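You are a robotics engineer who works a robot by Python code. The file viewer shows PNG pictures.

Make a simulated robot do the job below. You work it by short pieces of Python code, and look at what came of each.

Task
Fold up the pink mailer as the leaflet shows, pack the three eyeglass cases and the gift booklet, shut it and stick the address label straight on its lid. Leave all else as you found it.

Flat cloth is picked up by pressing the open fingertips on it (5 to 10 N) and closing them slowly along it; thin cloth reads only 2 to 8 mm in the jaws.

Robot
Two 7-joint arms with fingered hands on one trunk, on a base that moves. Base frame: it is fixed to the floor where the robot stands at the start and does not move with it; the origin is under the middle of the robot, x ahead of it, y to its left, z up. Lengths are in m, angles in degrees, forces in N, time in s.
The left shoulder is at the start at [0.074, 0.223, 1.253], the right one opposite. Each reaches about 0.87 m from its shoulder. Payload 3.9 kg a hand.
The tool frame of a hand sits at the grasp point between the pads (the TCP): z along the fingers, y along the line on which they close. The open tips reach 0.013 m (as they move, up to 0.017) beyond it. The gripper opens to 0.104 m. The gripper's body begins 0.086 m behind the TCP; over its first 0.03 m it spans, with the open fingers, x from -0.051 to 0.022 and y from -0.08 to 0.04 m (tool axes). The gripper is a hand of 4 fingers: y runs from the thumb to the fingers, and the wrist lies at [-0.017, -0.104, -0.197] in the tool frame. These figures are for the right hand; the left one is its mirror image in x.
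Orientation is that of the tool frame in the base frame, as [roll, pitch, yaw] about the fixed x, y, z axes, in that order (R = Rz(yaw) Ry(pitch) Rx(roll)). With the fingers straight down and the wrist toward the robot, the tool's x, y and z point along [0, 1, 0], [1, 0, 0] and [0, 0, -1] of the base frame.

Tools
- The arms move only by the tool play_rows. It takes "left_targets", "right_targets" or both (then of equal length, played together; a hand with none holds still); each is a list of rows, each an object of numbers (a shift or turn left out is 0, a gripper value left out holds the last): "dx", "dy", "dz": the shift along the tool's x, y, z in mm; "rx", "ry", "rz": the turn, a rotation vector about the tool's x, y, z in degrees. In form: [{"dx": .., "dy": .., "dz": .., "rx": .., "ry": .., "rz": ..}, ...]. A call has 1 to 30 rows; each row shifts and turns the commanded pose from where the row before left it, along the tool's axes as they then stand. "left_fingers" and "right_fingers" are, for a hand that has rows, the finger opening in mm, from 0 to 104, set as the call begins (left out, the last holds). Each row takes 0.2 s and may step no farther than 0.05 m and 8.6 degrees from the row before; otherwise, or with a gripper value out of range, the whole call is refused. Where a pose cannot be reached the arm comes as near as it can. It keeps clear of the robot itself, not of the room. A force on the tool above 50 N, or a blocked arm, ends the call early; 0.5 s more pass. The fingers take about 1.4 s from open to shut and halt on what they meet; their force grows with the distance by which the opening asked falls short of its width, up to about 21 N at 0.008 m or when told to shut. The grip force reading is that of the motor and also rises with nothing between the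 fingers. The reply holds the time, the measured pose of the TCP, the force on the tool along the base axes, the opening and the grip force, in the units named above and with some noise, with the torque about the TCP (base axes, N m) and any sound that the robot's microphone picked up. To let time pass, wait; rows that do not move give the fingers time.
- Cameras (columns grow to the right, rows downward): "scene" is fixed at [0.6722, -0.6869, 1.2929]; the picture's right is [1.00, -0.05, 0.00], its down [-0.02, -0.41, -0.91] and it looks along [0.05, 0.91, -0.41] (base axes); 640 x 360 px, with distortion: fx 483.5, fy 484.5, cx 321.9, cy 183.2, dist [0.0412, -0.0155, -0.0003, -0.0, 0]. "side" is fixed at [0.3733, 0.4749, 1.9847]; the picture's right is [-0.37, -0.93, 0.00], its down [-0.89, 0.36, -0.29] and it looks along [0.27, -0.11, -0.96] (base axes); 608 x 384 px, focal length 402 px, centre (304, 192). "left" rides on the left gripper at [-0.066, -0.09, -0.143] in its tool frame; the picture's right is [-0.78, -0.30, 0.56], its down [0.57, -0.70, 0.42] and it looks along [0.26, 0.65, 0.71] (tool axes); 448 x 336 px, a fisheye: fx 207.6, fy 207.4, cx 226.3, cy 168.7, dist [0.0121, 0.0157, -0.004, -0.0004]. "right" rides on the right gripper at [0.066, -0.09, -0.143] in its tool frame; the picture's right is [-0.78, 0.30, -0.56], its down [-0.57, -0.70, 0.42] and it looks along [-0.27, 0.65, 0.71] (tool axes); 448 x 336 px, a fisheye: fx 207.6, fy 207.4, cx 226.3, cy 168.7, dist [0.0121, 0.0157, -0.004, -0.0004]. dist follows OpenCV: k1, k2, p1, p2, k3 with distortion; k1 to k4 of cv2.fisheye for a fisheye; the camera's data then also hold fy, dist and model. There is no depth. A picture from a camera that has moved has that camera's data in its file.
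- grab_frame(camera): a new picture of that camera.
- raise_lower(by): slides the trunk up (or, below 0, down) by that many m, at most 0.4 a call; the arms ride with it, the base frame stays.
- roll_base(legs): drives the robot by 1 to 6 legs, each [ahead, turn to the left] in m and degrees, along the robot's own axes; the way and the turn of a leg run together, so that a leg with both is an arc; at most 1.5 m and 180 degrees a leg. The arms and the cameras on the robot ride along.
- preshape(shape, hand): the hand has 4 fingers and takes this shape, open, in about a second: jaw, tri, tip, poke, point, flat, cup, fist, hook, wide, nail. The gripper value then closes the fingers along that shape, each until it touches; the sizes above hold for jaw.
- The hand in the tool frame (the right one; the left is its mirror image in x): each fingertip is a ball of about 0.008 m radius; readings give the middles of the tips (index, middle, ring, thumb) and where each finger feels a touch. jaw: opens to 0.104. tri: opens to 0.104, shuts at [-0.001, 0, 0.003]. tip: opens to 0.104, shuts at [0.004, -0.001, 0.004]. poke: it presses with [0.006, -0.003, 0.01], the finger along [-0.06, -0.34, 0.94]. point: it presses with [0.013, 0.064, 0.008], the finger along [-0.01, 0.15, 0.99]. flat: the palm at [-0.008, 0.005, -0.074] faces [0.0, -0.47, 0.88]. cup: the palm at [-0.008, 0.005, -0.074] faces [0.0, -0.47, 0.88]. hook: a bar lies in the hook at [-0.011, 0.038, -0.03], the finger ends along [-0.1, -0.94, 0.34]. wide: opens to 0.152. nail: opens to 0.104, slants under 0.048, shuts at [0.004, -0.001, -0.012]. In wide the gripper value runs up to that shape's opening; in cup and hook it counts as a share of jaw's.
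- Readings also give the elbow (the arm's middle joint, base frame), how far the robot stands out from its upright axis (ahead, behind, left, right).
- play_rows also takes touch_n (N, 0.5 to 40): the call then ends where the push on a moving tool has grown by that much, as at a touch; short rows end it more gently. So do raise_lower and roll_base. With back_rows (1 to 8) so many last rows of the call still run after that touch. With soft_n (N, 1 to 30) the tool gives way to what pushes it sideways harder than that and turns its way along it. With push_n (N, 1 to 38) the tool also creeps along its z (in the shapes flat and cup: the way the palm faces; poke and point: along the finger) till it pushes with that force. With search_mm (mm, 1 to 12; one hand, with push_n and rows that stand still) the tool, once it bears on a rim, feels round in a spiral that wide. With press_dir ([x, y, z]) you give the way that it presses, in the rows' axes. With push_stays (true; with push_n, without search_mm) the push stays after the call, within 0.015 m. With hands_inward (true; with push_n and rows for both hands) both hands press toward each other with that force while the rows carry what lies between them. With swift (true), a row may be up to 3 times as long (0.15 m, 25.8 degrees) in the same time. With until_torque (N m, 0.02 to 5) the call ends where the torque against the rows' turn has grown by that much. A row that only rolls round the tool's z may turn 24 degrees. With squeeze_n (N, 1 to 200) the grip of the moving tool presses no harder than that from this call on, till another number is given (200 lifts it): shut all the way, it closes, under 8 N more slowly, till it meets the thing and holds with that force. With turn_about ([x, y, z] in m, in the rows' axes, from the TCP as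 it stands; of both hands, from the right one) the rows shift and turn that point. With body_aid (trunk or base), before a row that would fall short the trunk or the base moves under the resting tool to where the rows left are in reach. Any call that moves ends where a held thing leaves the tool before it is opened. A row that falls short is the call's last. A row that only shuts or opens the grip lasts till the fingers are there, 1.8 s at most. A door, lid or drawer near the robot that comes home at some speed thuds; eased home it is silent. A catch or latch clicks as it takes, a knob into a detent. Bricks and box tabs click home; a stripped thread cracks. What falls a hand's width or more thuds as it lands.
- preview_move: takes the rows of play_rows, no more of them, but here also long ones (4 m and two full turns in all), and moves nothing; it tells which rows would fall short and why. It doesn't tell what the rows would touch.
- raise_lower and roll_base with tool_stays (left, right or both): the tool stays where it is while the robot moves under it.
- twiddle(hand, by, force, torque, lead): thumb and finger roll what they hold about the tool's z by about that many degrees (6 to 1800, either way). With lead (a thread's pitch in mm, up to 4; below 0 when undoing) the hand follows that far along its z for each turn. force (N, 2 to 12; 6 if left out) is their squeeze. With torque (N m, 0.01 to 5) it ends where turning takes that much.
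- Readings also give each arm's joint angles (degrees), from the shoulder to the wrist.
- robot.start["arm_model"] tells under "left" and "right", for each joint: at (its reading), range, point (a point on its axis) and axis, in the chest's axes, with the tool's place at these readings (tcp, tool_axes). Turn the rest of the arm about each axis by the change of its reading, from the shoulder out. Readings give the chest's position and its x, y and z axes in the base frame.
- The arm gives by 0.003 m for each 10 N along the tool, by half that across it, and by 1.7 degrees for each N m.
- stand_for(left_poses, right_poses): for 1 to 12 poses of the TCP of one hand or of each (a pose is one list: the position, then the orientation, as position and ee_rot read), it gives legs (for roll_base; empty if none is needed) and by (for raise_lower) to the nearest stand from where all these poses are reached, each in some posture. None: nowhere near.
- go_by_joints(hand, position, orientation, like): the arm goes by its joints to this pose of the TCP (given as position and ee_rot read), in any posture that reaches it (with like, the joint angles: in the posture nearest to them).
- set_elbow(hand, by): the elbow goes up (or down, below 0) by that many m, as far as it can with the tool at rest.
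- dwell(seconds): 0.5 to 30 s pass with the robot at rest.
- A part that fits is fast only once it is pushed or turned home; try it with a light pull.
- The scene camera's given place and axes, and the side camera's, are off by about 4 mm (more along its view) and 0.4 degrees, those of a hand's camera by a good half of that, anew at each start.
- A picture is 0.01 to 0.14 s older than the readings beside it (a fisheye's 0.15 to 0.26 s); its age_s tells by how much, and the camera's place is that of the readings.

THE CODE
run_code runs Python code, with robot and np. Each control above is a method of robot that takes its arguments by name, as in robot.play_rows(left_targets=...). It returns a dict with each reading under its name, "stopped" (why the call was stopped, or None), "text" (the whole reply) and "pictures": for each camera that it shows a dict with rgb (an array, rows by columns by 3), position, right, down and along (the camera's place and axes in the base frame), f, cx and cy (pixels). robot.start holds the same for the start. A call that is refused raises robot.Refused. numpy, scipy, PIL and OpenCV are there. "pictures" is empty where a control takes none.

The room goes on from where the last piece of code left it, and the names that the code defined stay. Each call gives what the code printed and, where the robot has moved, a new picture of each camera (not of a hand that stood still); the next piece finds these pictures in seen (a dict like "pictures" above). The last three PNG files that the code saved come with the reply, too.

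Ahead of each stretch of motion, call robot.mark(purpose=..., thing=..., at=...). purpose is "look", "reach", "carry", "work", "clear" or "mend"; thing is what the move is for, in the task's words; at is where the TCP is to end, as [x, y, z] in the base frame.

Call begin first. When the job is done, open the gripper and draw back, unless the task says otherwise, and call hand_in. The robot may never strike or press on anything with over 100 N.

Request:
begin()

```text
The code runs in /workdir/runs/start0.
t: 0.0
left_position: [0.4548, 0.251, 1.0817]
left_ee_rot: [180.0, 0.0, 90.0]
left_force: [0.0, -0.4, 0.2]
left_moment: [-0.02, -0.01, 0.0]
left_grip_width: 0.1038
left_gripper_force: 0.0
left_shape: jaw
left_fingertips: [[-0.0117, 0.0596, 0.0028], [0.0104, 0.0596, 0.0039], [0.0343, 0.06, 0.0004], [0.0011, -0.0599, 0.0006]]
left_joint angles: [10.5, 23.8, -2.5, 143.7, 19.9, -113.0, 24.2]
left_elbow: [0.1571, 0.3341, 0.9974]
right_position: [0.4654, -0.1811, 1.0677]
right_ee_rot: [180.0, -0.1, 90.0]
right_force: [-0.2, 0.5, 0.2]
right_moment: [0.01, 0.02, 0.02]
right_grip_width: 0.1038
right_gripper_force: 0.1
right_shape: jaw
right_fingertips: [[0.0115, 0.0593, 0.0034], [-0.0115, 0.0608, 0.0043], [-0.0351, 0.059, 0.0002], [-0.0004, -0.0591, 0.0016]]
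right_joint angles: [13.4, 6.9, -15.0, 138.8, -2.2, -114.2, 19.0]
right_elbow: [0.1698, -0.2467, 0.9816]
trunk travel left (down, up): [-0.705, 0.235]
robot x, y, heading: [-0.0018, -0.0013, 0.1]
stands out: [0.542, 0.235, 0.402, 0.31]
chest position: [0.0008, 0.0006, 1.2513]
chest axes: [[1.0, 0.0, -0.0001], [0.0, 1.0, 0.0], [0.0001, 0.0, 1.0]]
at 0 s; pictures: scene, right, left, side
```

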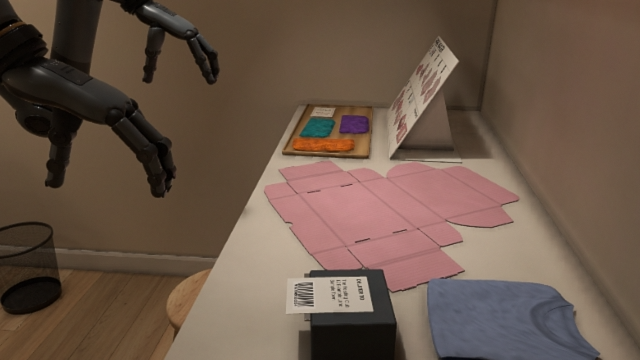

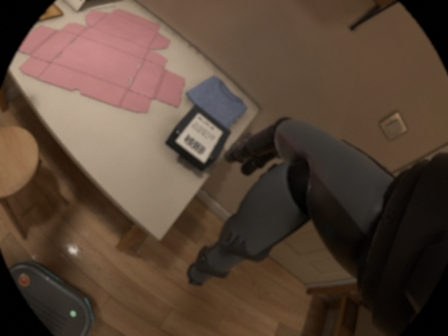

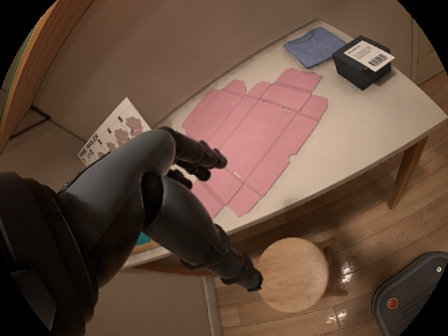

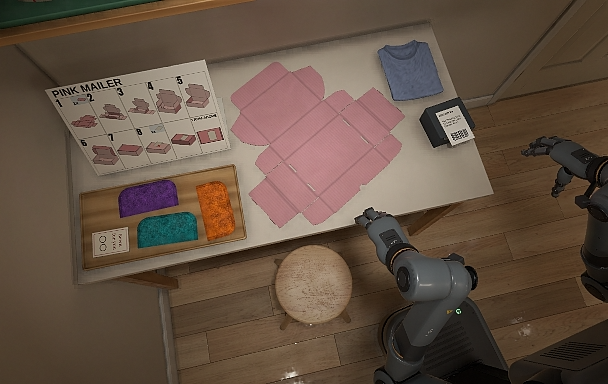

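```python
from PIL import Image
import cv2, os
print(robot.start.keys())
print(robot.start['arm_model'])
P=robot.start['pictures']
for k,v in P.items():
    print(k,{a:b for a,b in v.items() if a!='rgb'})
    Image.fromarray(v['rgb']).save(f's0_{k}.png')
im=Image.fromarray(P['side']['rgb'])
im.crop((40,50,240,190)).resize((1400,980),Image.LANCZOS).save('a.png')
im.crop((215,50,415,240)).resize((1200,1140),Image.LANCZOS).save('b.png')
Image.fromarray(P['scene']['rgb']).crop((240,20,560,340)).resize((1280,1280),Image.LANCZOS).save('c.png')
```

```text
dict_keys(['stopped', 'text', 't', 'left_position', 'left_ee_rot', 'left_force', 'left_moment', 'left_grip_width', 'left_gripper_force', 'left_shape', 'left_fingertips', 'left_joint angles', 'left_elbow', 'right_position', 'right_ee_rot', 'right_force', 'right_moment', 'right_grip_width', 'right_gripper_force', 'right_shape', 'right_fingertips', 'right_joint angles', 'right_elbow', 'trunk travel left (down, up)', 'robot x, y, heading', 'stands out', 'chest position', 'chest axes', 'pictures', 'arm_model'])
{'left': {'at': [10.48, 23.78, -2.51, 143.74, 19.88, -112.99, 24.15], 'range': [[-66.0, 170.0], [-23.0, 147.0], [-147.0, 147.0], [2.0, 144.0], [-164.0, 164.0], [-115.0, 115.0], [-172.0, 172.0]], 'point': [[0.0698, 0.1535, 0.0001], [0.0736, 0.2229, 0.0004], [0.0893, 0.2575, -0.0776], [0.1551, 0.3353, -0.255], [0.2295, 0.299, -0.1779], [0.3506, 0.2679, 0.0267], [0.3837, 0.2679, -0.0172]], 'axis': [[0.0, -0.9553, -0.2956], [0.9833, -0.0538, 0.1739], [-0.1808, -0.3984, 0.8992], [-0.0221, -0.9124, -0.4087], [-0.4358, 0.3767, -0.8174], [-0.3267, -0.9125, -0.2463], [-0.6019, -0.0001, 0.7986]], 'slides': [False, False, False, False, False, False, False], 'tcp': [0.455, 0.2511, -0.1698], 'tool_axes': [[-0.0001, 1.0, 0.0], [1.0, 0.0001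, 0.0001], [0.0001, 0.0, -1.0]]}, 'right': {'at': [13.36, 6.88, -15.04, 138.76, -2.16, -114.23, 19.02], 'range': [[-66.0, 170.0], [-23.0, 147.0], [-147.0, 147.0], [2.0, 144.0], [-164.0, 164.0], [-115.0, 115.0], [-172.0, 172.0]], 'point': [[0.0698, -0.1536, 0.0001], [0.0746, -0.2229, 0.0006], [0.0943, -0.2326, -0.0833], [0.168, -0.2457, -0.2737], [0.2414, -0.2082, -0.1963], [0.3597, -0.1975, 0.012], [0.3928, -0.1975, -0.0319]], 'axis': [[0.0, -0.9554, 0.2955], [-0.9729, -0.0683, -0.2208], [0.2274, -0.1118, -0.9674], [0.2924, -0.9397, 0.1774], [0.4414, 0.2972, 0.8467], [0.2602, -0.9454, 0.1962], [0.6019, 0.0, -0.7985]], 'slides': [False, False, False, False, False, False, False], 'tcp': [0.4642, -0.1807, -0.1846], 'tool_axes': [[0.0, 1.0, 0.0], [1.0, 0.0, 0.0002], [0.0002, 0.0, -1.0]]}}
scene {'position': array([ 0.6722, -0.6869,  1.2929]), 'right': array([ 0.9988, -0.0499,  0.    ]), 'down': array([-0.0207, -0.4142, -0.91  ]), 'along': array([ 0.0454,  0.9088, -0.4147]), 'f': 483.5, 'cx': 321.9, 'cy': 183.2, 'fy': 484.5, 'dist': array([ 0.0412, -0.0155, -0.0003, -0.    ,  0.    ]), 'model': 'radial', 'age_s': 0.032}
right {'position': array([ 0.3748, -0.1136,  1.2113]), 'right': array([ 0.2983, -0.7753,  0.5567]), 'down': array([-0.7008, -0.5739, -0.4237]), 'along': array([ 0.6479, -0.2638, -0.7146]), 'f': 207.6, 'cx': 226.3, 'cy': 168.7, 'fy': 207.4, 'dist': array([ 0.0121,  0.0157, -0.004 , -0.0004]), 'model': 'fisheye', 'age_s': 0.227}
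left {'position': array([0.3662, 0.1846, 1.2272]), 'right': array([-0.2968, -0.7753, -0.5576]), 'down': array([-0.7008,  0.5735, -0.4243]), 'along': array([ 0.6487,  0.2648, -0.7135]), 'f': 207.6, 'cx': 226.3, 'cy': 168.7, 'fy': 207.4, 'dist': array([ 0.0121,  0.0157, -0.004 , -0.0004]), 'model': 'fisheye', 'age_s': 0.178}
side {'position': array([0.3733, 0.4749, 1.9847]), 'right': array([-0.3709, -0.9287,  0.    ]), 'down': array([-0.8893,  0.3552, -0.2881]), 'along': array([ 0.2675, -0.1069, -0.9576]), 'f': 402.0, 'cx': 304.0, 'cy': 192.0, 'age_s': 0.038}
at 0 s; pictures: a.png, b.png, c.png
```

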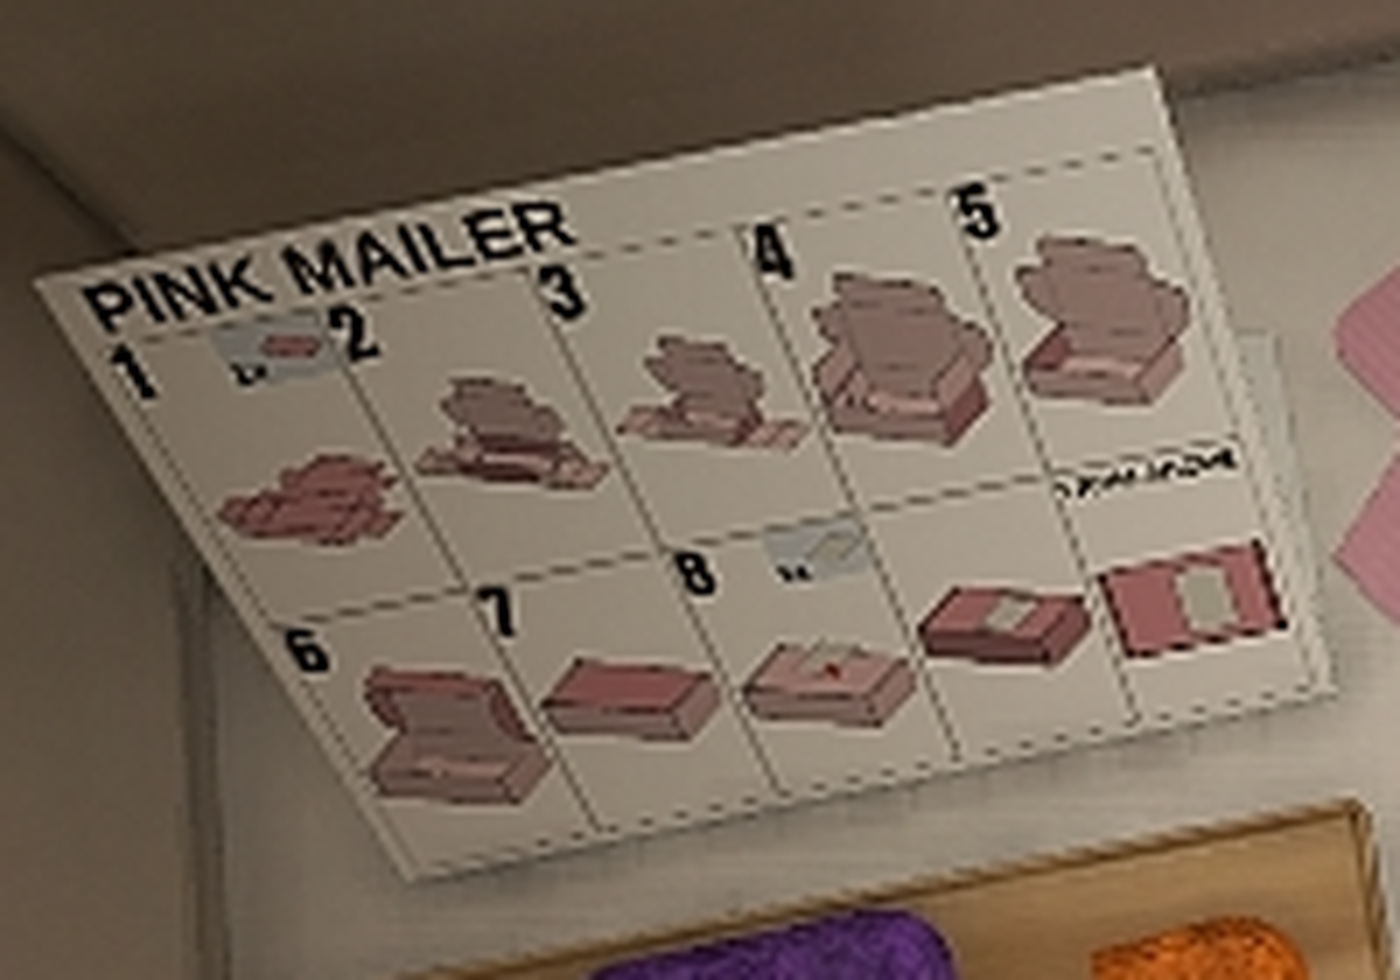

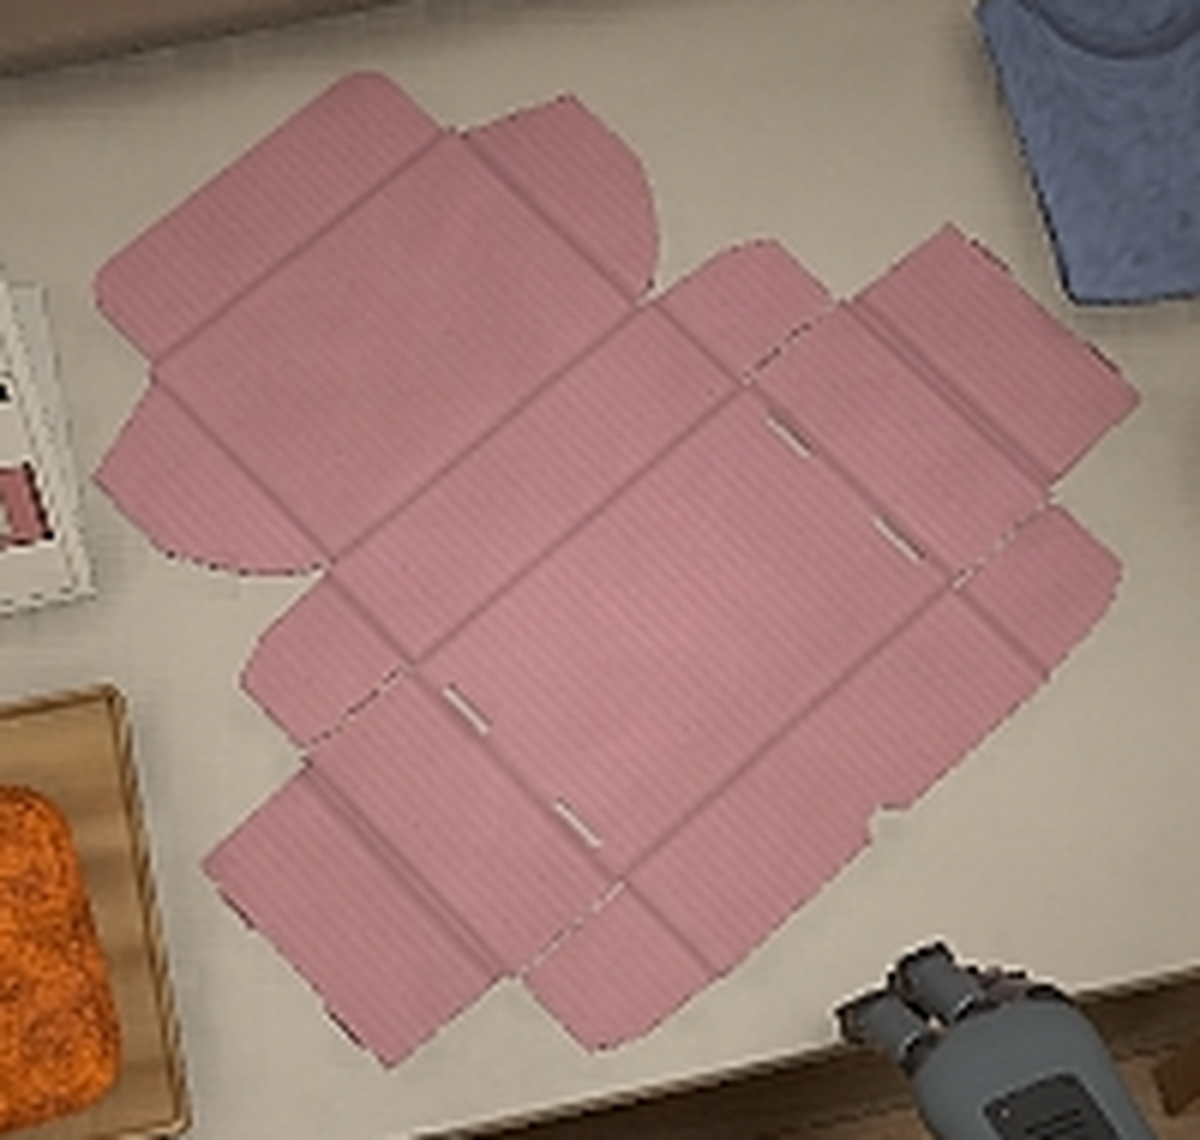

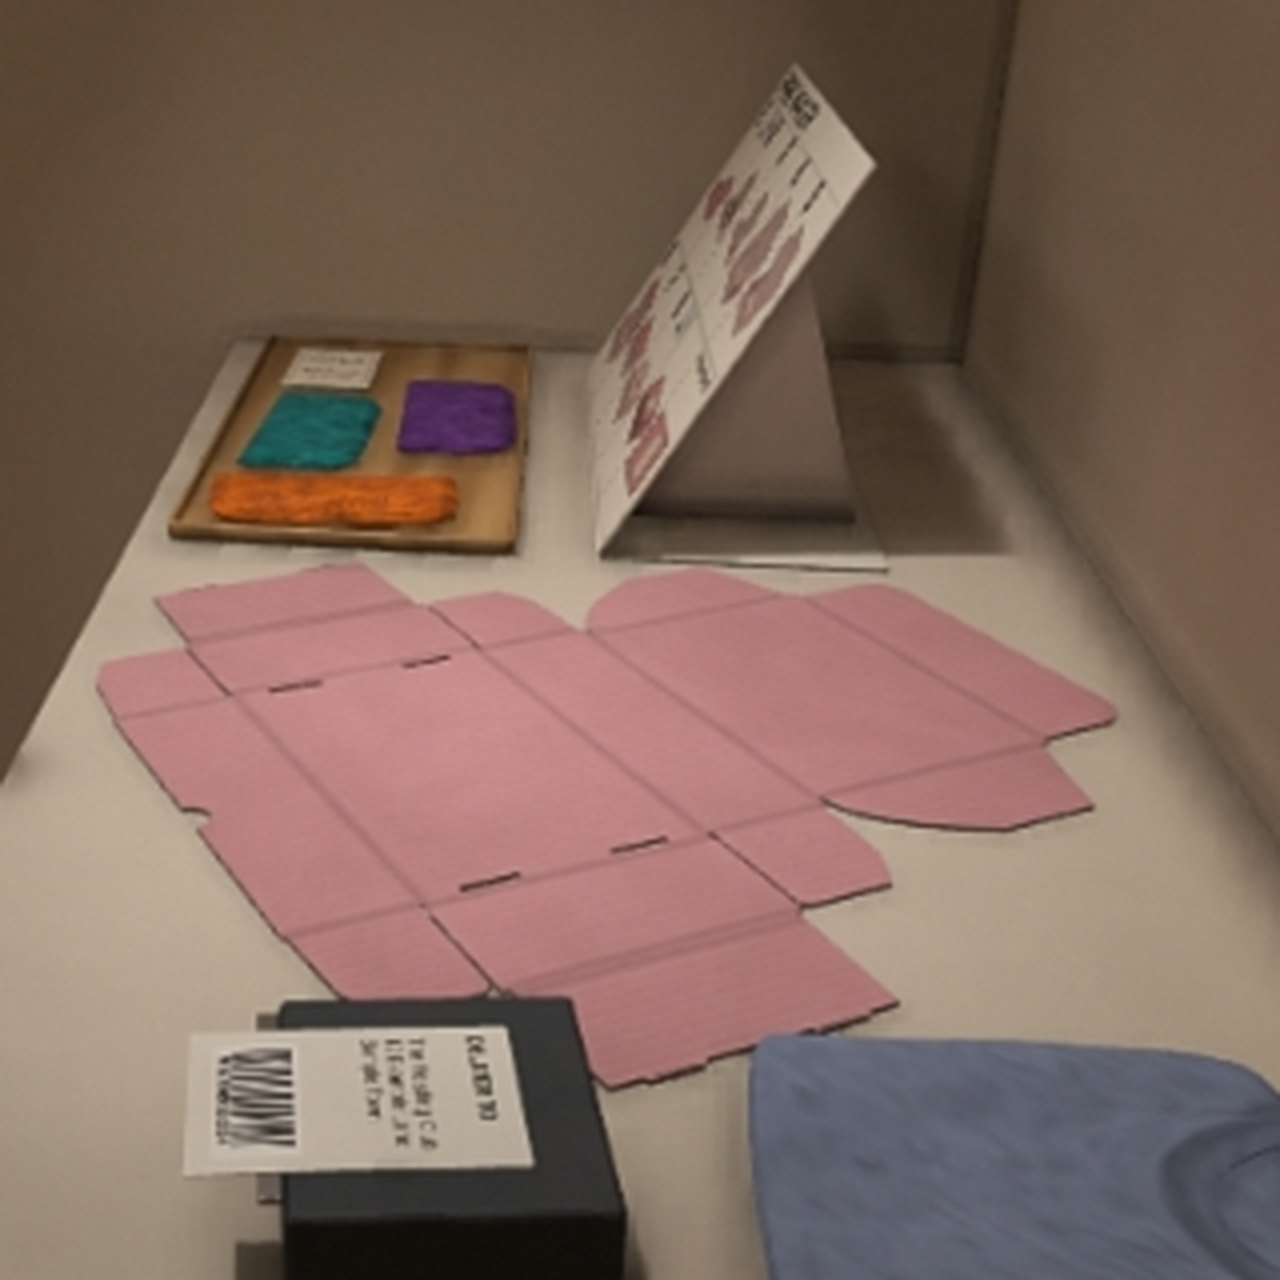

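```python
from scipy.spatial.transform import Rotation as Rot
def camR(c): return np.array([c['right'],c['down'],c['along']])
def ray(c,u,v):
    K=np.array([[c['f'],0,c['cx']],[0,c.get('fy',c['f']),c['cy']],[0,0,1.]])
    pt=np.array([[[u,v]]],float)
    m=c.get('model')
    if m=='fisheye': 
        xd=(u-c['cx'])/c['f']; yd=(v-c['cy'])/c.get('fy',c['f']); td=np.hypot(xd,yd); k=c['dist']; th=td
        for _ in range(30): th=td/(1+k[0]*th**2+k[1]*th**4+k[2]*th**6+k[3]*th**8)
        d=np.array([xd/max(td,1e-9)*np.sin(th),yd/max(td,1e-9)*np.sin(th),np.cos(th)])
    else:
        if m=='radial': x,y=cv2.undistortPoints(pt,K,np.array(c['dist']))[0,0]
        else: x,y=(u-c['cx'])/c['f'],(v-c['cy'])/c['f']
        d=np.array([x,y,1.])
    d=camR(c).T@d
    return d/np.linalg.norm(d)
def proj(c,P):
    P=np.atleast_2d(np.array(P,float)); q=(P-c['position'])@camR(c).T
    m=c.get('model'); fy=c.get('fy',c['f'])
    if m=='fisheye':
        r=np.hypot(q[:,0],q[:,1]); th=np.arctan2(r,q[:,2]); k=c['dist']
        td=th*(1+k[0]*th**2+k[1]*th**4+k[2]*th**6+k[3]*th**8); s=td/np.maximum(r,1e-9)
        x=q[:,0]*s;y=q[:,1]*s
    else:
        x=q[:,0]/q[:,2];y=q[:,1]/q[:,2]
        if m=='radial':
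            k1,k2,p1,p2,k3=c['dist']; r2=x*x+y*y; s=1+k1*r2+k2*r2**2+k3*r2**3
            x,y=x*s+2*p1*x*y+p2*(r2+2*x*x), y*s+p1*(r2+2*y*y)+2*p2*x*y
    return np.stack([c['f']*x+c['cx'],fy*y+c['cy']],1)
def onz(c,u,v,z):
    d=ray(c,u,v); return c['position']+d*(z-c['position'][2])/d[2]
def tri(*obs):
    A=np.zeros((3,3));b=np.zeros(3)
    for c,u,v in obs:
        d=ray(c,u,v);M=np.eye(3)-np.outer(d,d);A+=M;b+=M@c['position']
    p=np.linalg.solve(A,b)
    return p,[np.linalg.norm(np.cross(p-c['position'],ray(c,u,v))) for c,u,v in obs]
def avg(cam,n=8):
    fr=[robot.grab_frame(camera=cam)['pictures'][cam] for _ in range(n)]
    c=dict(fr[-1]); c['rgb']=np.mean([f['rgb'].astype(float) for f in fr],0).round().astype(np.uint8); return c
side0=avg('side',12); scene0=avg('scene',12)
sb=lambda x,y:(215+x/6-.5,50+y/6-.5)
sc=lambda x,y:(240+x/4-.5,20+y/4-.5)
pairs=[((1140,398),(610,1088)),((948,225),(898,1002)),((203,863),(360,563)),((390,1068),(155,598)),((570,96),(1093,805)),((93,478),(700,568)),((952,585),(428,905)),((745,380),(710,831)),((410,666),(478,648)),((622,880),(232,696))]
for a,b in pairs:
    print(tri((side0,*sb(*a)),(scene0,*sc(*b))))
src=np.float32([[40+35/7,50+278/7],[40+1153/7,50+68/7],[40+1337/7,50+692/7],[40+410/7,50+882/7]])-.5
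H=cv2.getPerspectiveTransform(src,np.float32([[0,0],[1600,0],[1600,1000],[0,1000]]))
Image.fromarray(cv2.warpPerspective(side0['rgb'],H,(1600,1000),flags=cv2.INTER_CUBIC)).save('a.png')
```

```text
(array([ 0.8183941 , -0.05356609,  0.81005821]), [np.float64(0.0013400966375773356), np.float64(0.0013400966375774705)])
(array([ 9.52617679e-01, -9.42266284e-04,  8.10937112e-01]), [np.float64(0.0013009810110096308), np.float64(0.0013009810110098856)])
(array([0.75472418, 0.50254355, 0.81747037]), [np.float64(0.0031011944282084516), np.float64(0.0031011944282082465)])
(array([0.6212662 , 0.45195193, 0.81627621]), [np.float64(0.0034560578738554422), np.float64(0.0034560578738556413)])
(array([1.10482757, 0.16249312, 0.81307599]), [np.float64(0.0011239264022643023), np.float64(0.0011239264022644818)])
(array([0.97801758, 0.48593598, 0.8162021 ]), [np.float64(0.002846878751252182), np.float64(0.002846878751252162)])
(array([0.75745286, 0.08613238, 0.81075341]), [np.float64(0.0005184193260788124), np.float64(0.0005184193260787299)])
(array([0.9043322 , 0.14162274, 0.81533803]), [np.float64(0.0018254306114610633), np.float64(0.001825430611461191)])
(array([0.81667174, 0.36753321, 0.81516454]), [np.float64(0.002624548805875488), np.float64(0.002624548805875703)])
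(array([0.66899526, 0.30907849, 0.81473351]), [np.float64(0.002893713335436048), np.float64(0.002893713335436078)])
at 0 s; pictures: a.png
```

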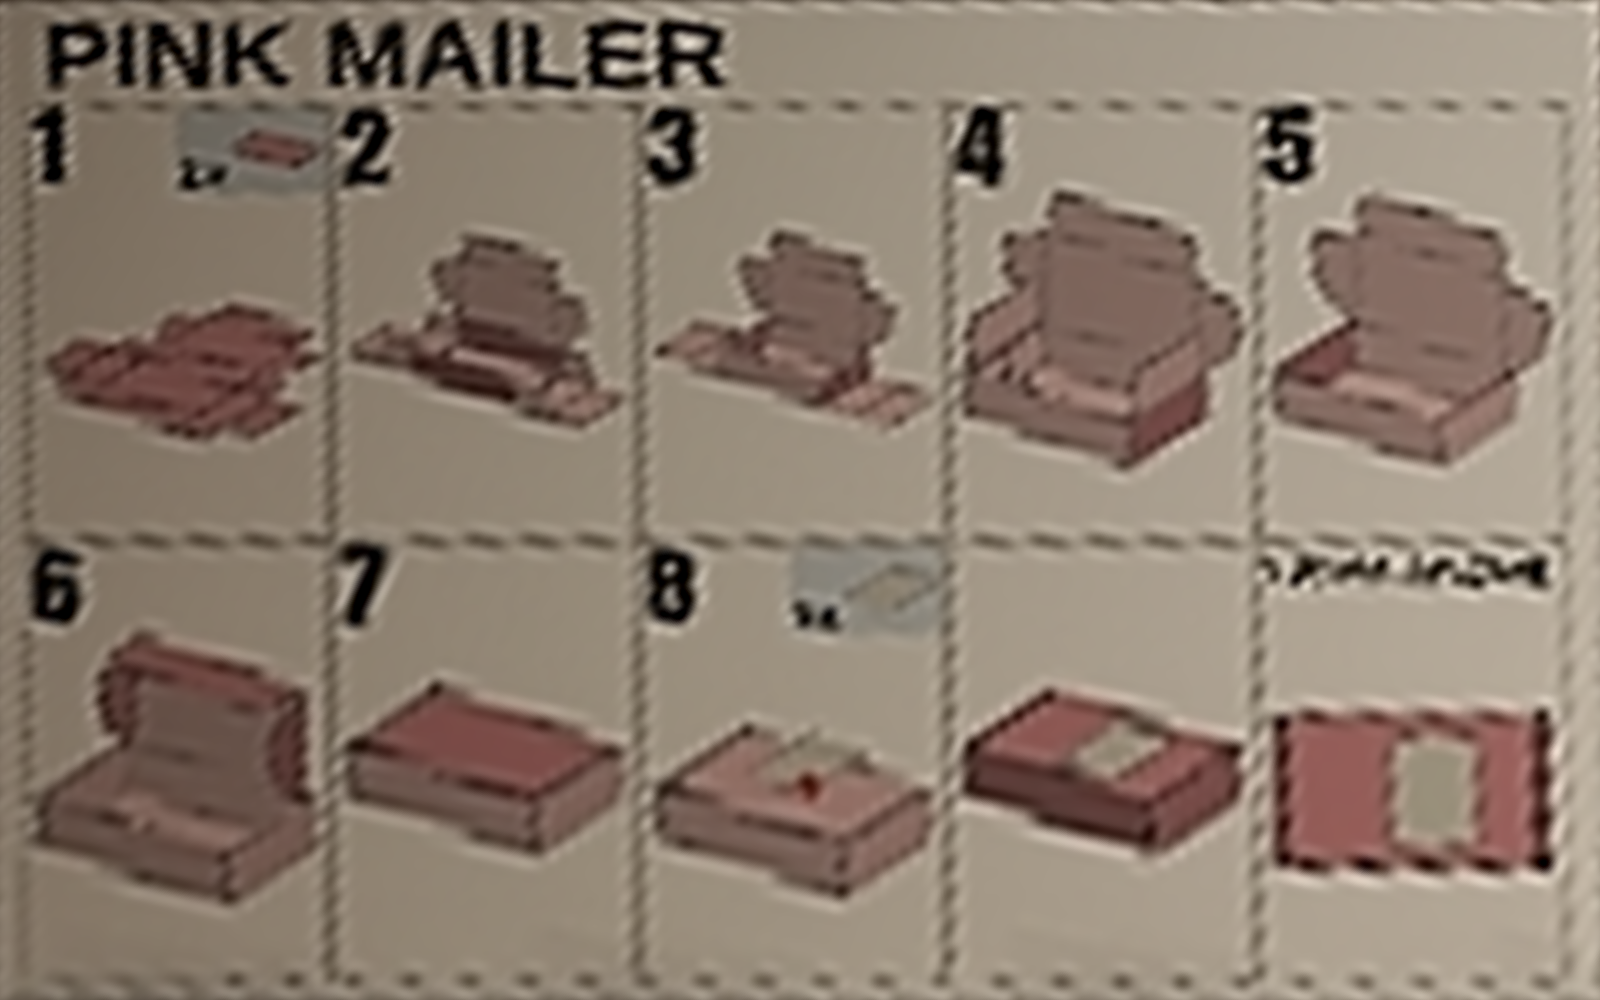

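```python
def topview(c,z,x0,x1,y0,y1,res=0.001,grid=0.05):
    xs=np.arange(x1,x0,-res); ys=np.arange(y1,y0,-res)
    X,Y=np.meshgrid(xs,ys,indexing='ij')
    uv=proj(c,np.stack([X.ravel(),Y.ravel(),np.full(X.size,z)],1)).reshape(*X.shape,2).astype(np.float32)
    im=cv2.remap(c['rgb'],uv[...,0],uv[...,1],cv2.INTER_CUBIC)
    if grid:
        for x in np.arange(np.ceil(x0/grid)*grid,x1,grid):
            r=int(round((x1-x)/res)); cv2.line(im,(0,r),(12,r),(255,255,0),1); cv2.putText(im,f'{x:.2f}',(14,r+4),0,0.4,(255,255,0),1)
        for y in np.arange(np.ceil(y0/grid)*grid,y1,grid):
            r=int(round((y1-y)/res)); cv2.line(im,(r,0),(r,12),(255,255,0),1); cv2.putText(im,f'{y:.2f}',(r-14,24),0,0.4,(255,255,0),1)
    return im
Image.fromarray(topview(side0,0.812,0.45,1.3,-0.4,1.1)).save('a.png')
Image.fromarray(topview(scene0,0.812,0.45,1.3,-0.4,1.1)).save('b.png')
```

```text
at 0 s; pictures: a.png, b.png
```

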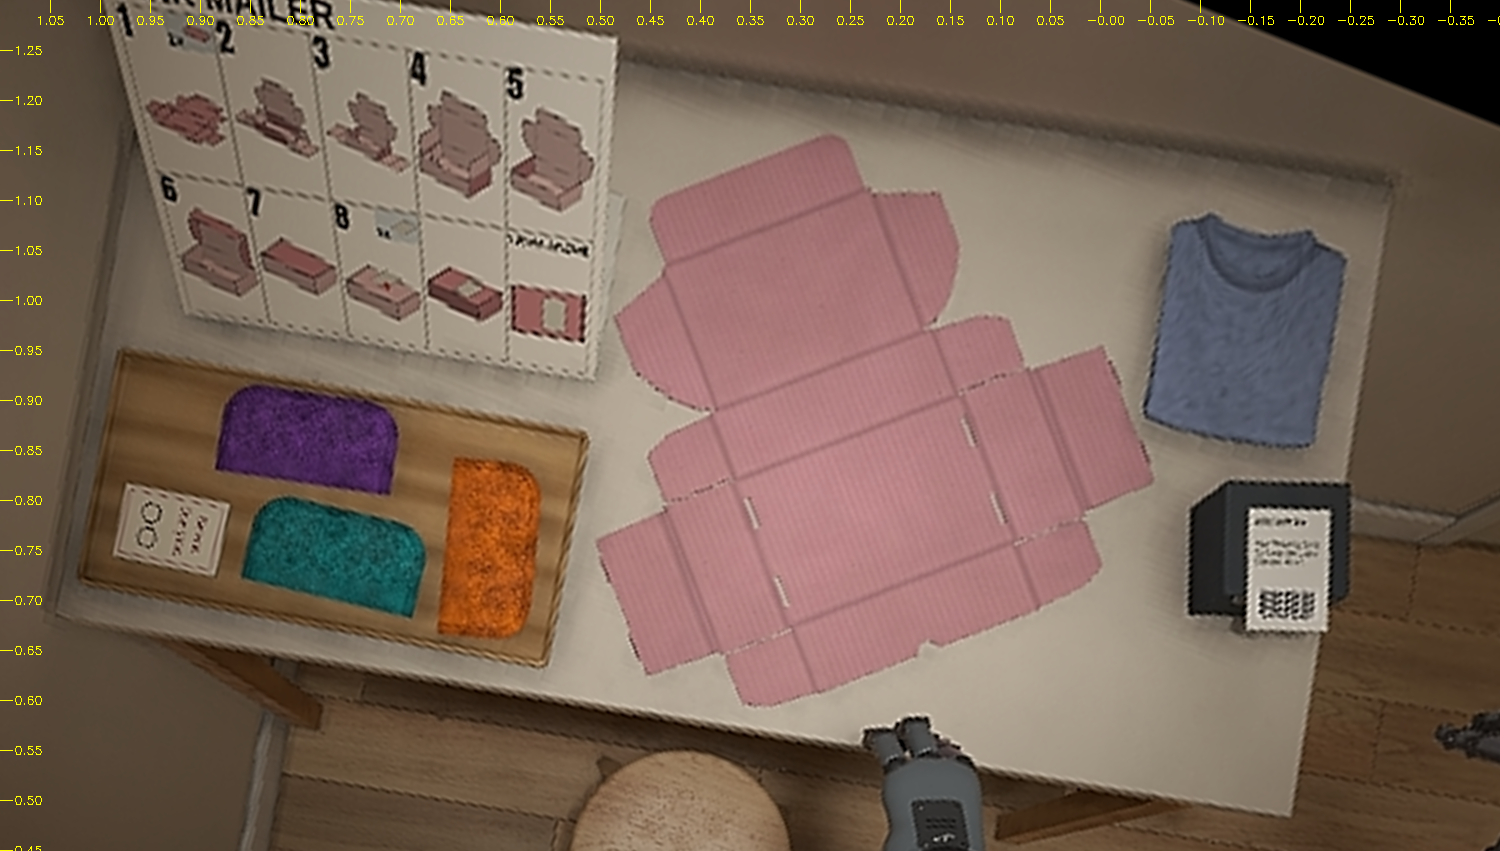

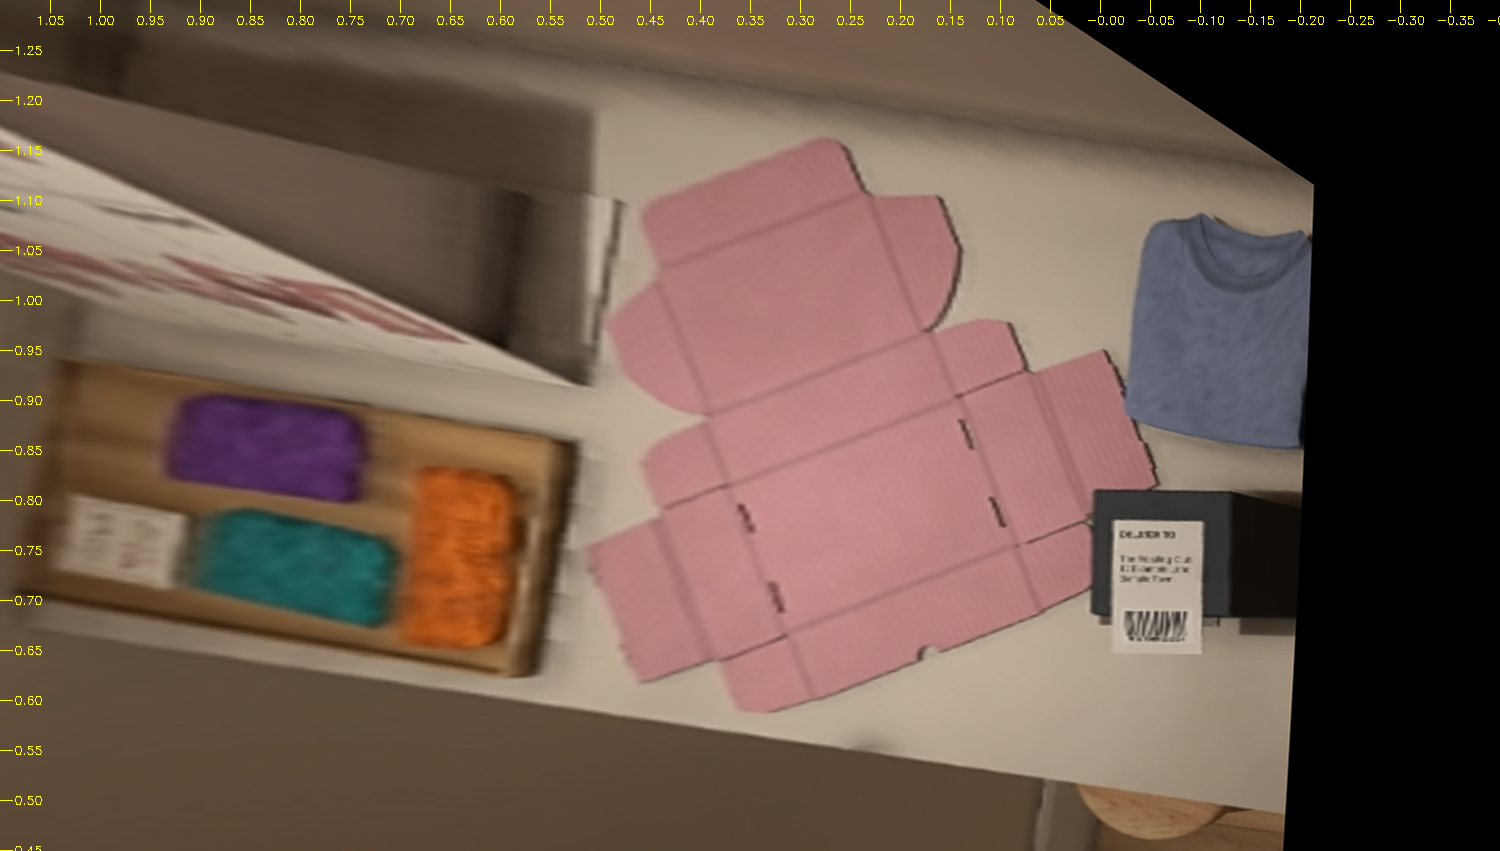

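```python
L0=avg('left',6); R0=avg('right',6)
Image.fromarray(L0['rgb']).resize((1344,1008),Image.LANCZOS).save('a.png')
Image.fromarray(R0['rgb']).resize((1344,1008),Image.LANCZOS).save('b.png')
Image.fromarray(side0['rgb']).crop((240,180,608,384)).resize((1472,816),Image.LANCZOS).save('c.png')
```

```text
at 0 s; pictures: a.png, b.png, c.png
```

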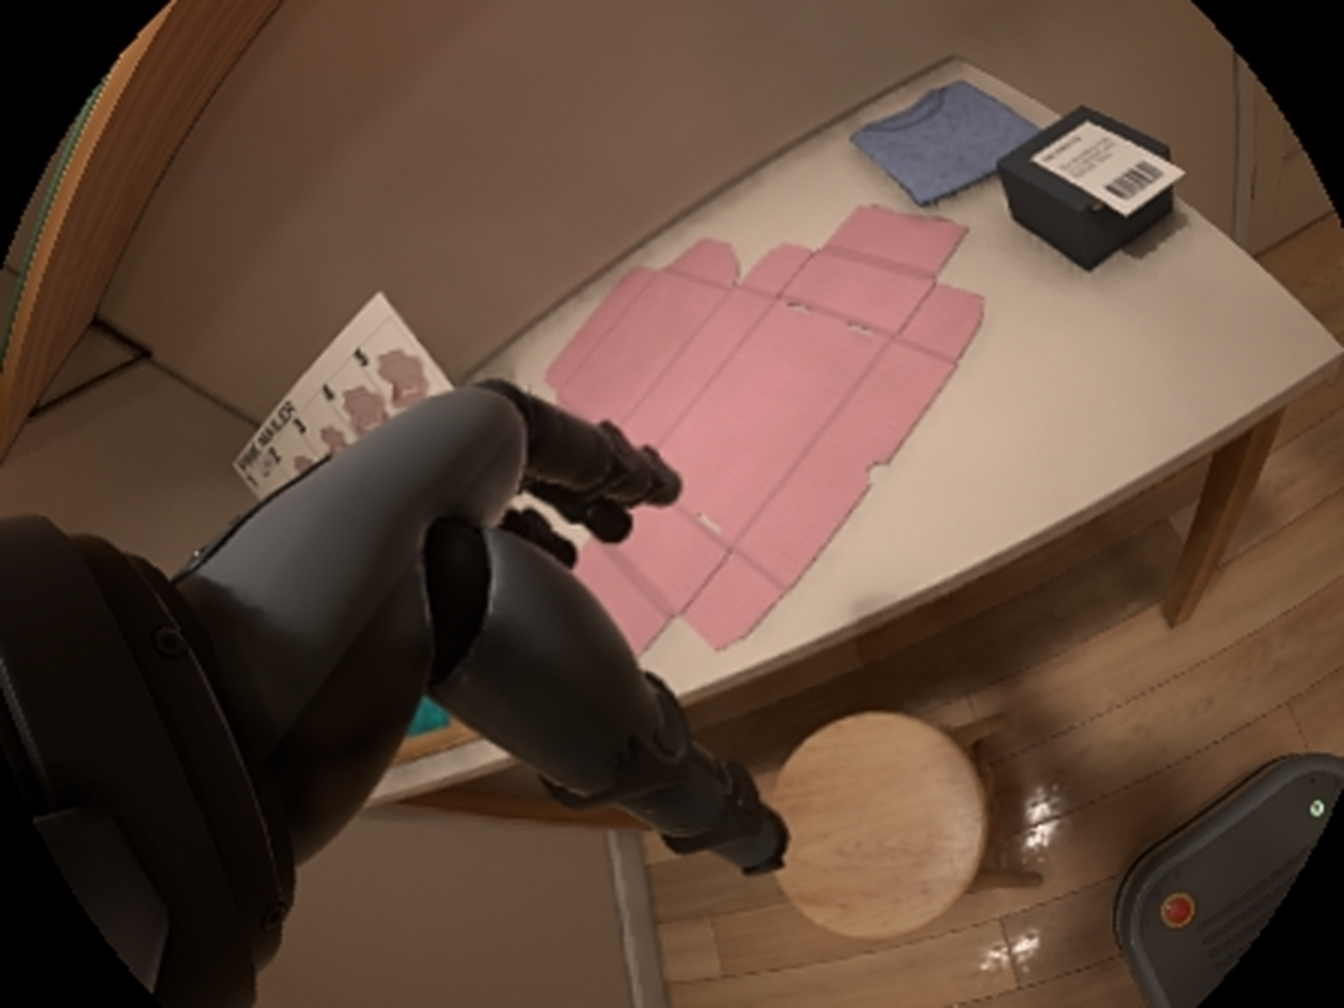

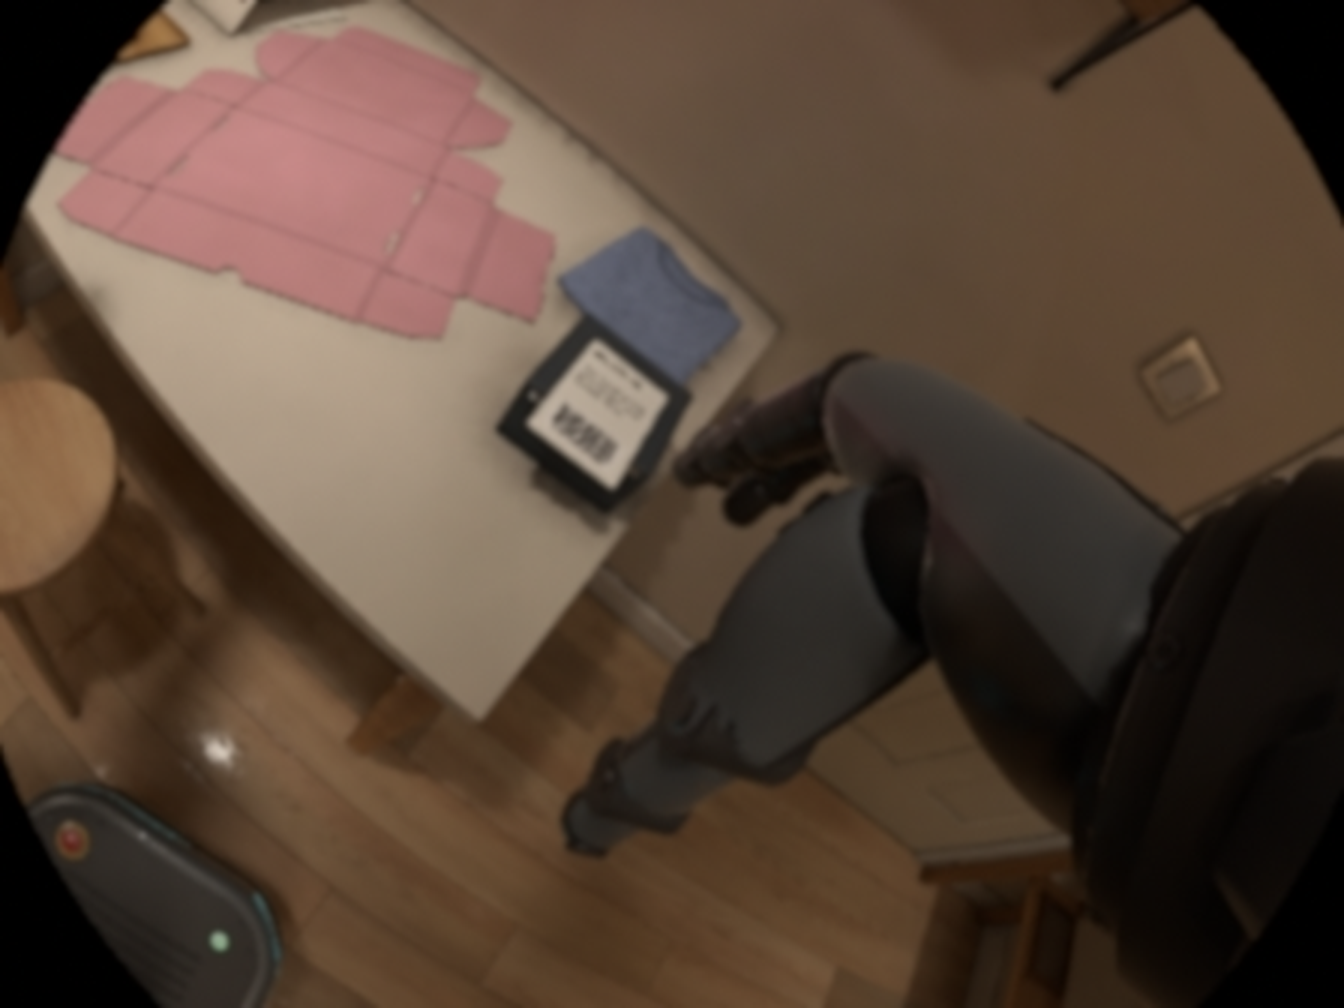

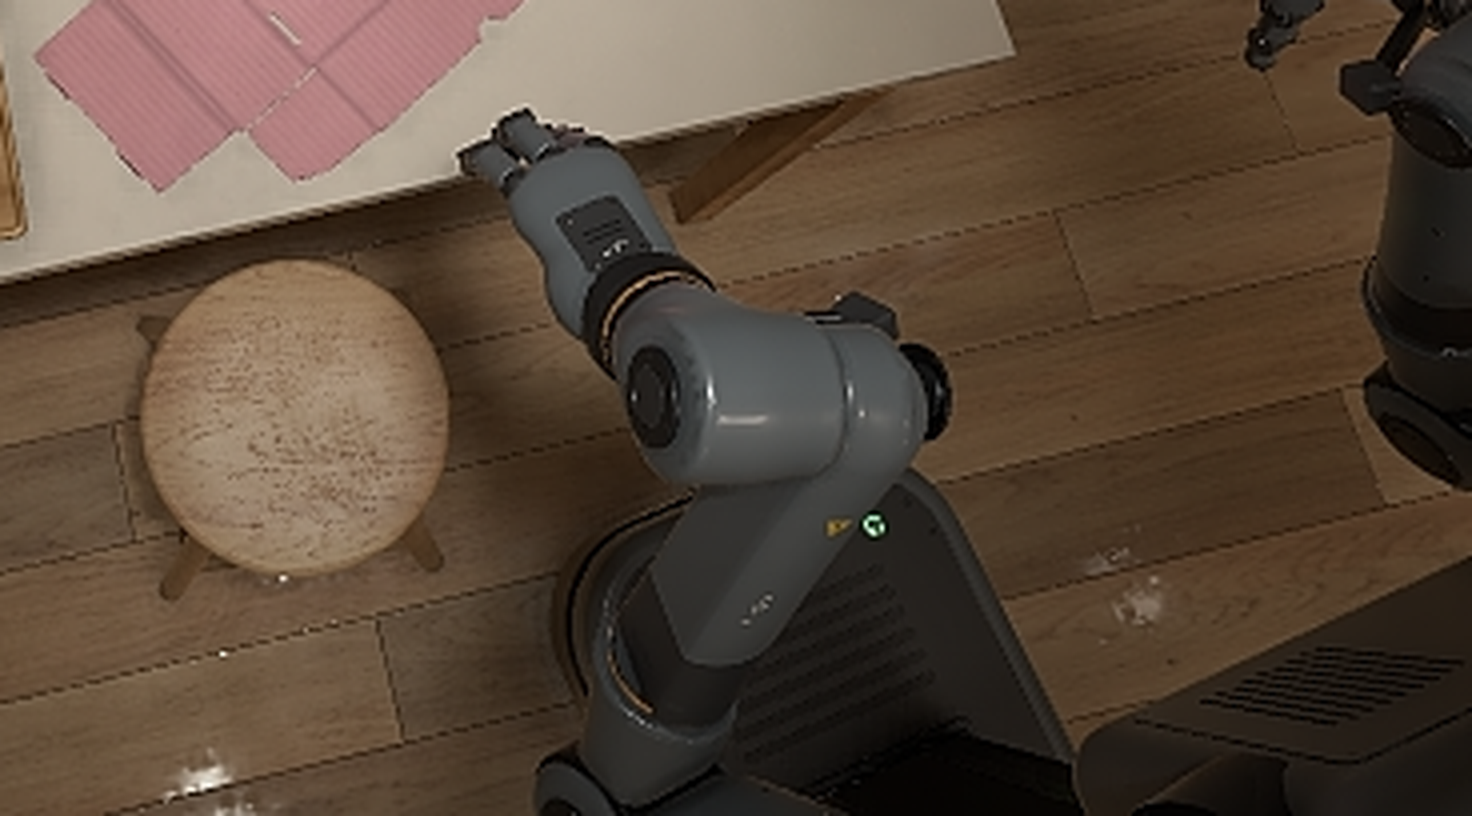

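```python
np.set_printoptions(precision=4,suppress=True)
l3=lambda x,y:(x/3-.5,y/3-.5)
s4=lambda x,y:(240+x/4-.5,180+y/4-.5)
print('stool ctr',tri((side0,*s4(296,417)),(L0,*l3(878,825))))
for p in [(435,565),(170,595),(145,322)]: print('foot',onz(side0,*s4(*p),0))
for p in [(1040,880),(1003,720)]: print('footL',onz(L0,*l3(*p),0))
for p in [(78,712),(203,610)]: print('footR',onz(R0,*l3(*p),0))
print('table leg',onz(side0,*s4(682,220),0),onz(L0,*l3(1175,625),0),onz(R0,*l3(352,745),0))
print('estop',tri((L0,*l3(1178,910)),(R0,*l3(72,838))))
print('led',tri((L0,*l3(1317,808)),(R0,*l3(219,941))))
for z in (0.2,0.25):
    print(z,[onz(R0,*l3(*p),z)[:2] for p in [(40,795),(90,787),(180,845),(255,895),(280,960)]])
    print(z,[onz(L0,*l3(*p),z)[:2] for p in [(1130,980),(1115,910),(1140,855),(1220,800),(1300,755)]])
# label corners
print('label')
for a,b,c in [((1085,122),(668,398),(535,1165)),((1033,157),(597,338),(505,1027)),((1125,213),(528,424),(192,1032)),((1184,173),(616,490),(184,1172))]:
    print(tri((L0,*l3(*a)),(R0,*l3(*b)),(scene0,*sc(*c))))
print('leaflet top',tri((L0,*l3(380,292)),(scene0,*sc(876,163)),(side0,40+1153/7-.5,50+68/7-.5)))
print('leaflet top',tri((L0,*l3(233,465)),(scene0,*sc(795,63)),(side0,40+35/7-.5,50+278/7-.5)))
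print('table corner',tri((L0,*l3(1343,347)),(R0,*l3(480,720)),(side0,*s4(1015,52))))
print('table corner',tri((L0,*l3(955,58)),(R0,*l3(778,327))))
```

```text
stool ctr (array([0.4591, 0.4022, 0.4338]), [np.float64(0.0013042020505125286), np.float64(0.001304202050512587)])
foot [0.2634 0.2946 0.    ]
foot [0.3477 0.5959 0.    ]
foot [0.6556 0.5113 0.    ]
footL [0.271  0.2944 0.    ]
footL [0.5693 0.2149 0.    ]
footR [0.2776 0.2954 0.    ]
footR [0.5731 0.2134 0.    ]
table leg [ 0.5253 -0.1563  0.    ] [ 0.5257 -0.1555  0.    ] [ 0.5269 -0.1564  0.    ]
estop (array([0.1502, 0.1231, 0.2587]), [np.float64(0.0011946708143491587), np.float64(0.0011946708143491407)])
led (array([ 0.1467, -0.1135,  0.2507]), [np.float64(0.00018669611529194713), np.float64(0.00018669611529192523)])
0.2 [array([0.1575, 0.2103]), array([0.2169, 0.1521]), array([ 0.2278, -0.0025]), array([ 0.2245, -0.1295]), array([ 0.1547, -0.2021])]
0.2 [array([0.0783, 0.2239]), array([0.1874, 0.1992]), array([0.2404, 0.1308]), array([ 0.2401, -0.0099]), array([ 0.2168, -0.1481])]
0.25 [array([0.1683, 0.1943]), array([0.2248, 0.139 ]), array([ 0.235, -0.008]), array([ 0.2319, -0.1287]), array([ 0.1656, -0.1977])]
0.25 [array([0.0923, 0.222 ]), array([0.1961, 0.1985]), array([0.2465, 0.1334]), array([ 0.2462, -0.0004]), array([ 0.2241, -0.1319])]
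label
(array([ 0.7651, -0.1858,  0.8802]), [np.float64(0.0021330303265724845), np.float64(0.0021735859650630273), np.float64(0.0010487113437098738)])
(array([ 0.7646, -0.1117,  0.883 ]), [np.float64(0.0008170068800509748), np.float64(0.0016722112176933608), np.float64(0.0009072365375548043)])
(array([ 0.6526, -0.1082,  0.881 ]), [np.float64(0.0015202181959560472), np.float64(0.0013434415449360274), np.float64(0.0009901265915017569)])
(array([ 0.6512, -0.1837,  0.8798]), [np.float64(0.0026299491522088617), np.float64(0.002732461951507913), np.float64(0.0013203925091840958)])
leaflet top (array([1.0608, 0.4815, 1.0742]), [np.float64(0.003375583383434984), np.float64(0.002514936866078275), np.float64(0.0018274781952661962)])
leaflet top (array([1.1229, 0.8853, 1.0772]), [np.float64(0.005612411674000721), np.float64(0.004529096802736603), np.float64(0.003499137933614082)])
table corner (array([ 0.486 , -0.1939,  0.8021]), [np.float64(0.0010621329662919479), np.float64(0.0011516396237715716), np.float64(0.002062944679760985)])
table corner (array([ 1.1165, -0.2909,  0.8071]), [np.float64(0.001677246412230407), np.float64(0.0016772464122302433)])
at 0 s; pictures: none, as the robot has not moved
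```

```python
class Fr:
    def __init__(s,x,y,yaw,z=0.808): s.o=np.array([x,y,z]); s.yaw=yaw; s.R=Rot.from_euler('z',yaw,degrees=True).as_matrix()
    def w(s,p): return np.array(p,float)@s.R.T+s.o
    def b(s,p): return (np.array(p,float)-s.o)@s.R
def boxview(c,F,z,x0,x1,y0,y1,res=0.0005,grid=0.02):
    xs=np.arange(x1,x0,-res); ys=np.arange(y1,y0,-res)
    X,Y=np.meshgrid(xs,ys,indexing='ij')
    uv=proj(c,F.w(np.stack([X.ravel(),Y.ravel(),np.full(X.size,z)],1))).reshape(*X.shape,2).astype(np.float32)
    im=cv2.remap(c['rgb'],uv[...,0],uv[...,1],cv2.INTER_CUBIC)
    for x in np.arange(np.ceil(x0/grid)*grid,x1,grid):
        r=int(round((x1-x)/res)); cv2.line(im,(0,r),(12,r),(255,255,0),1); cv2.putText(im,f'{x*1000:.0f}',(14,r+4),0,0.4,(255,255,0),1)
    for y in np.arange(np.ceil(y0/grid)*grid,y1,grid):
        r=int(round((y1-y)/res)); cv2.line(im,(r,0),(r,12),(255,255,0),1); cv2.putText(im,f'{y*1000:.0f}',(r-14,24),0,0.35,(255,255,0),1)
    return im
B=Fr(0.787,0.226,20.9)
for n,c in zip('abc',(side0,scene0,L0)):
    Image.fromarray(boxview(c,B,0.003,-0.18,0.40,-0.3,0.3)).save(n+'.png')
```

```text
at 0 s; pictures: a.png, b.png, c.png
```

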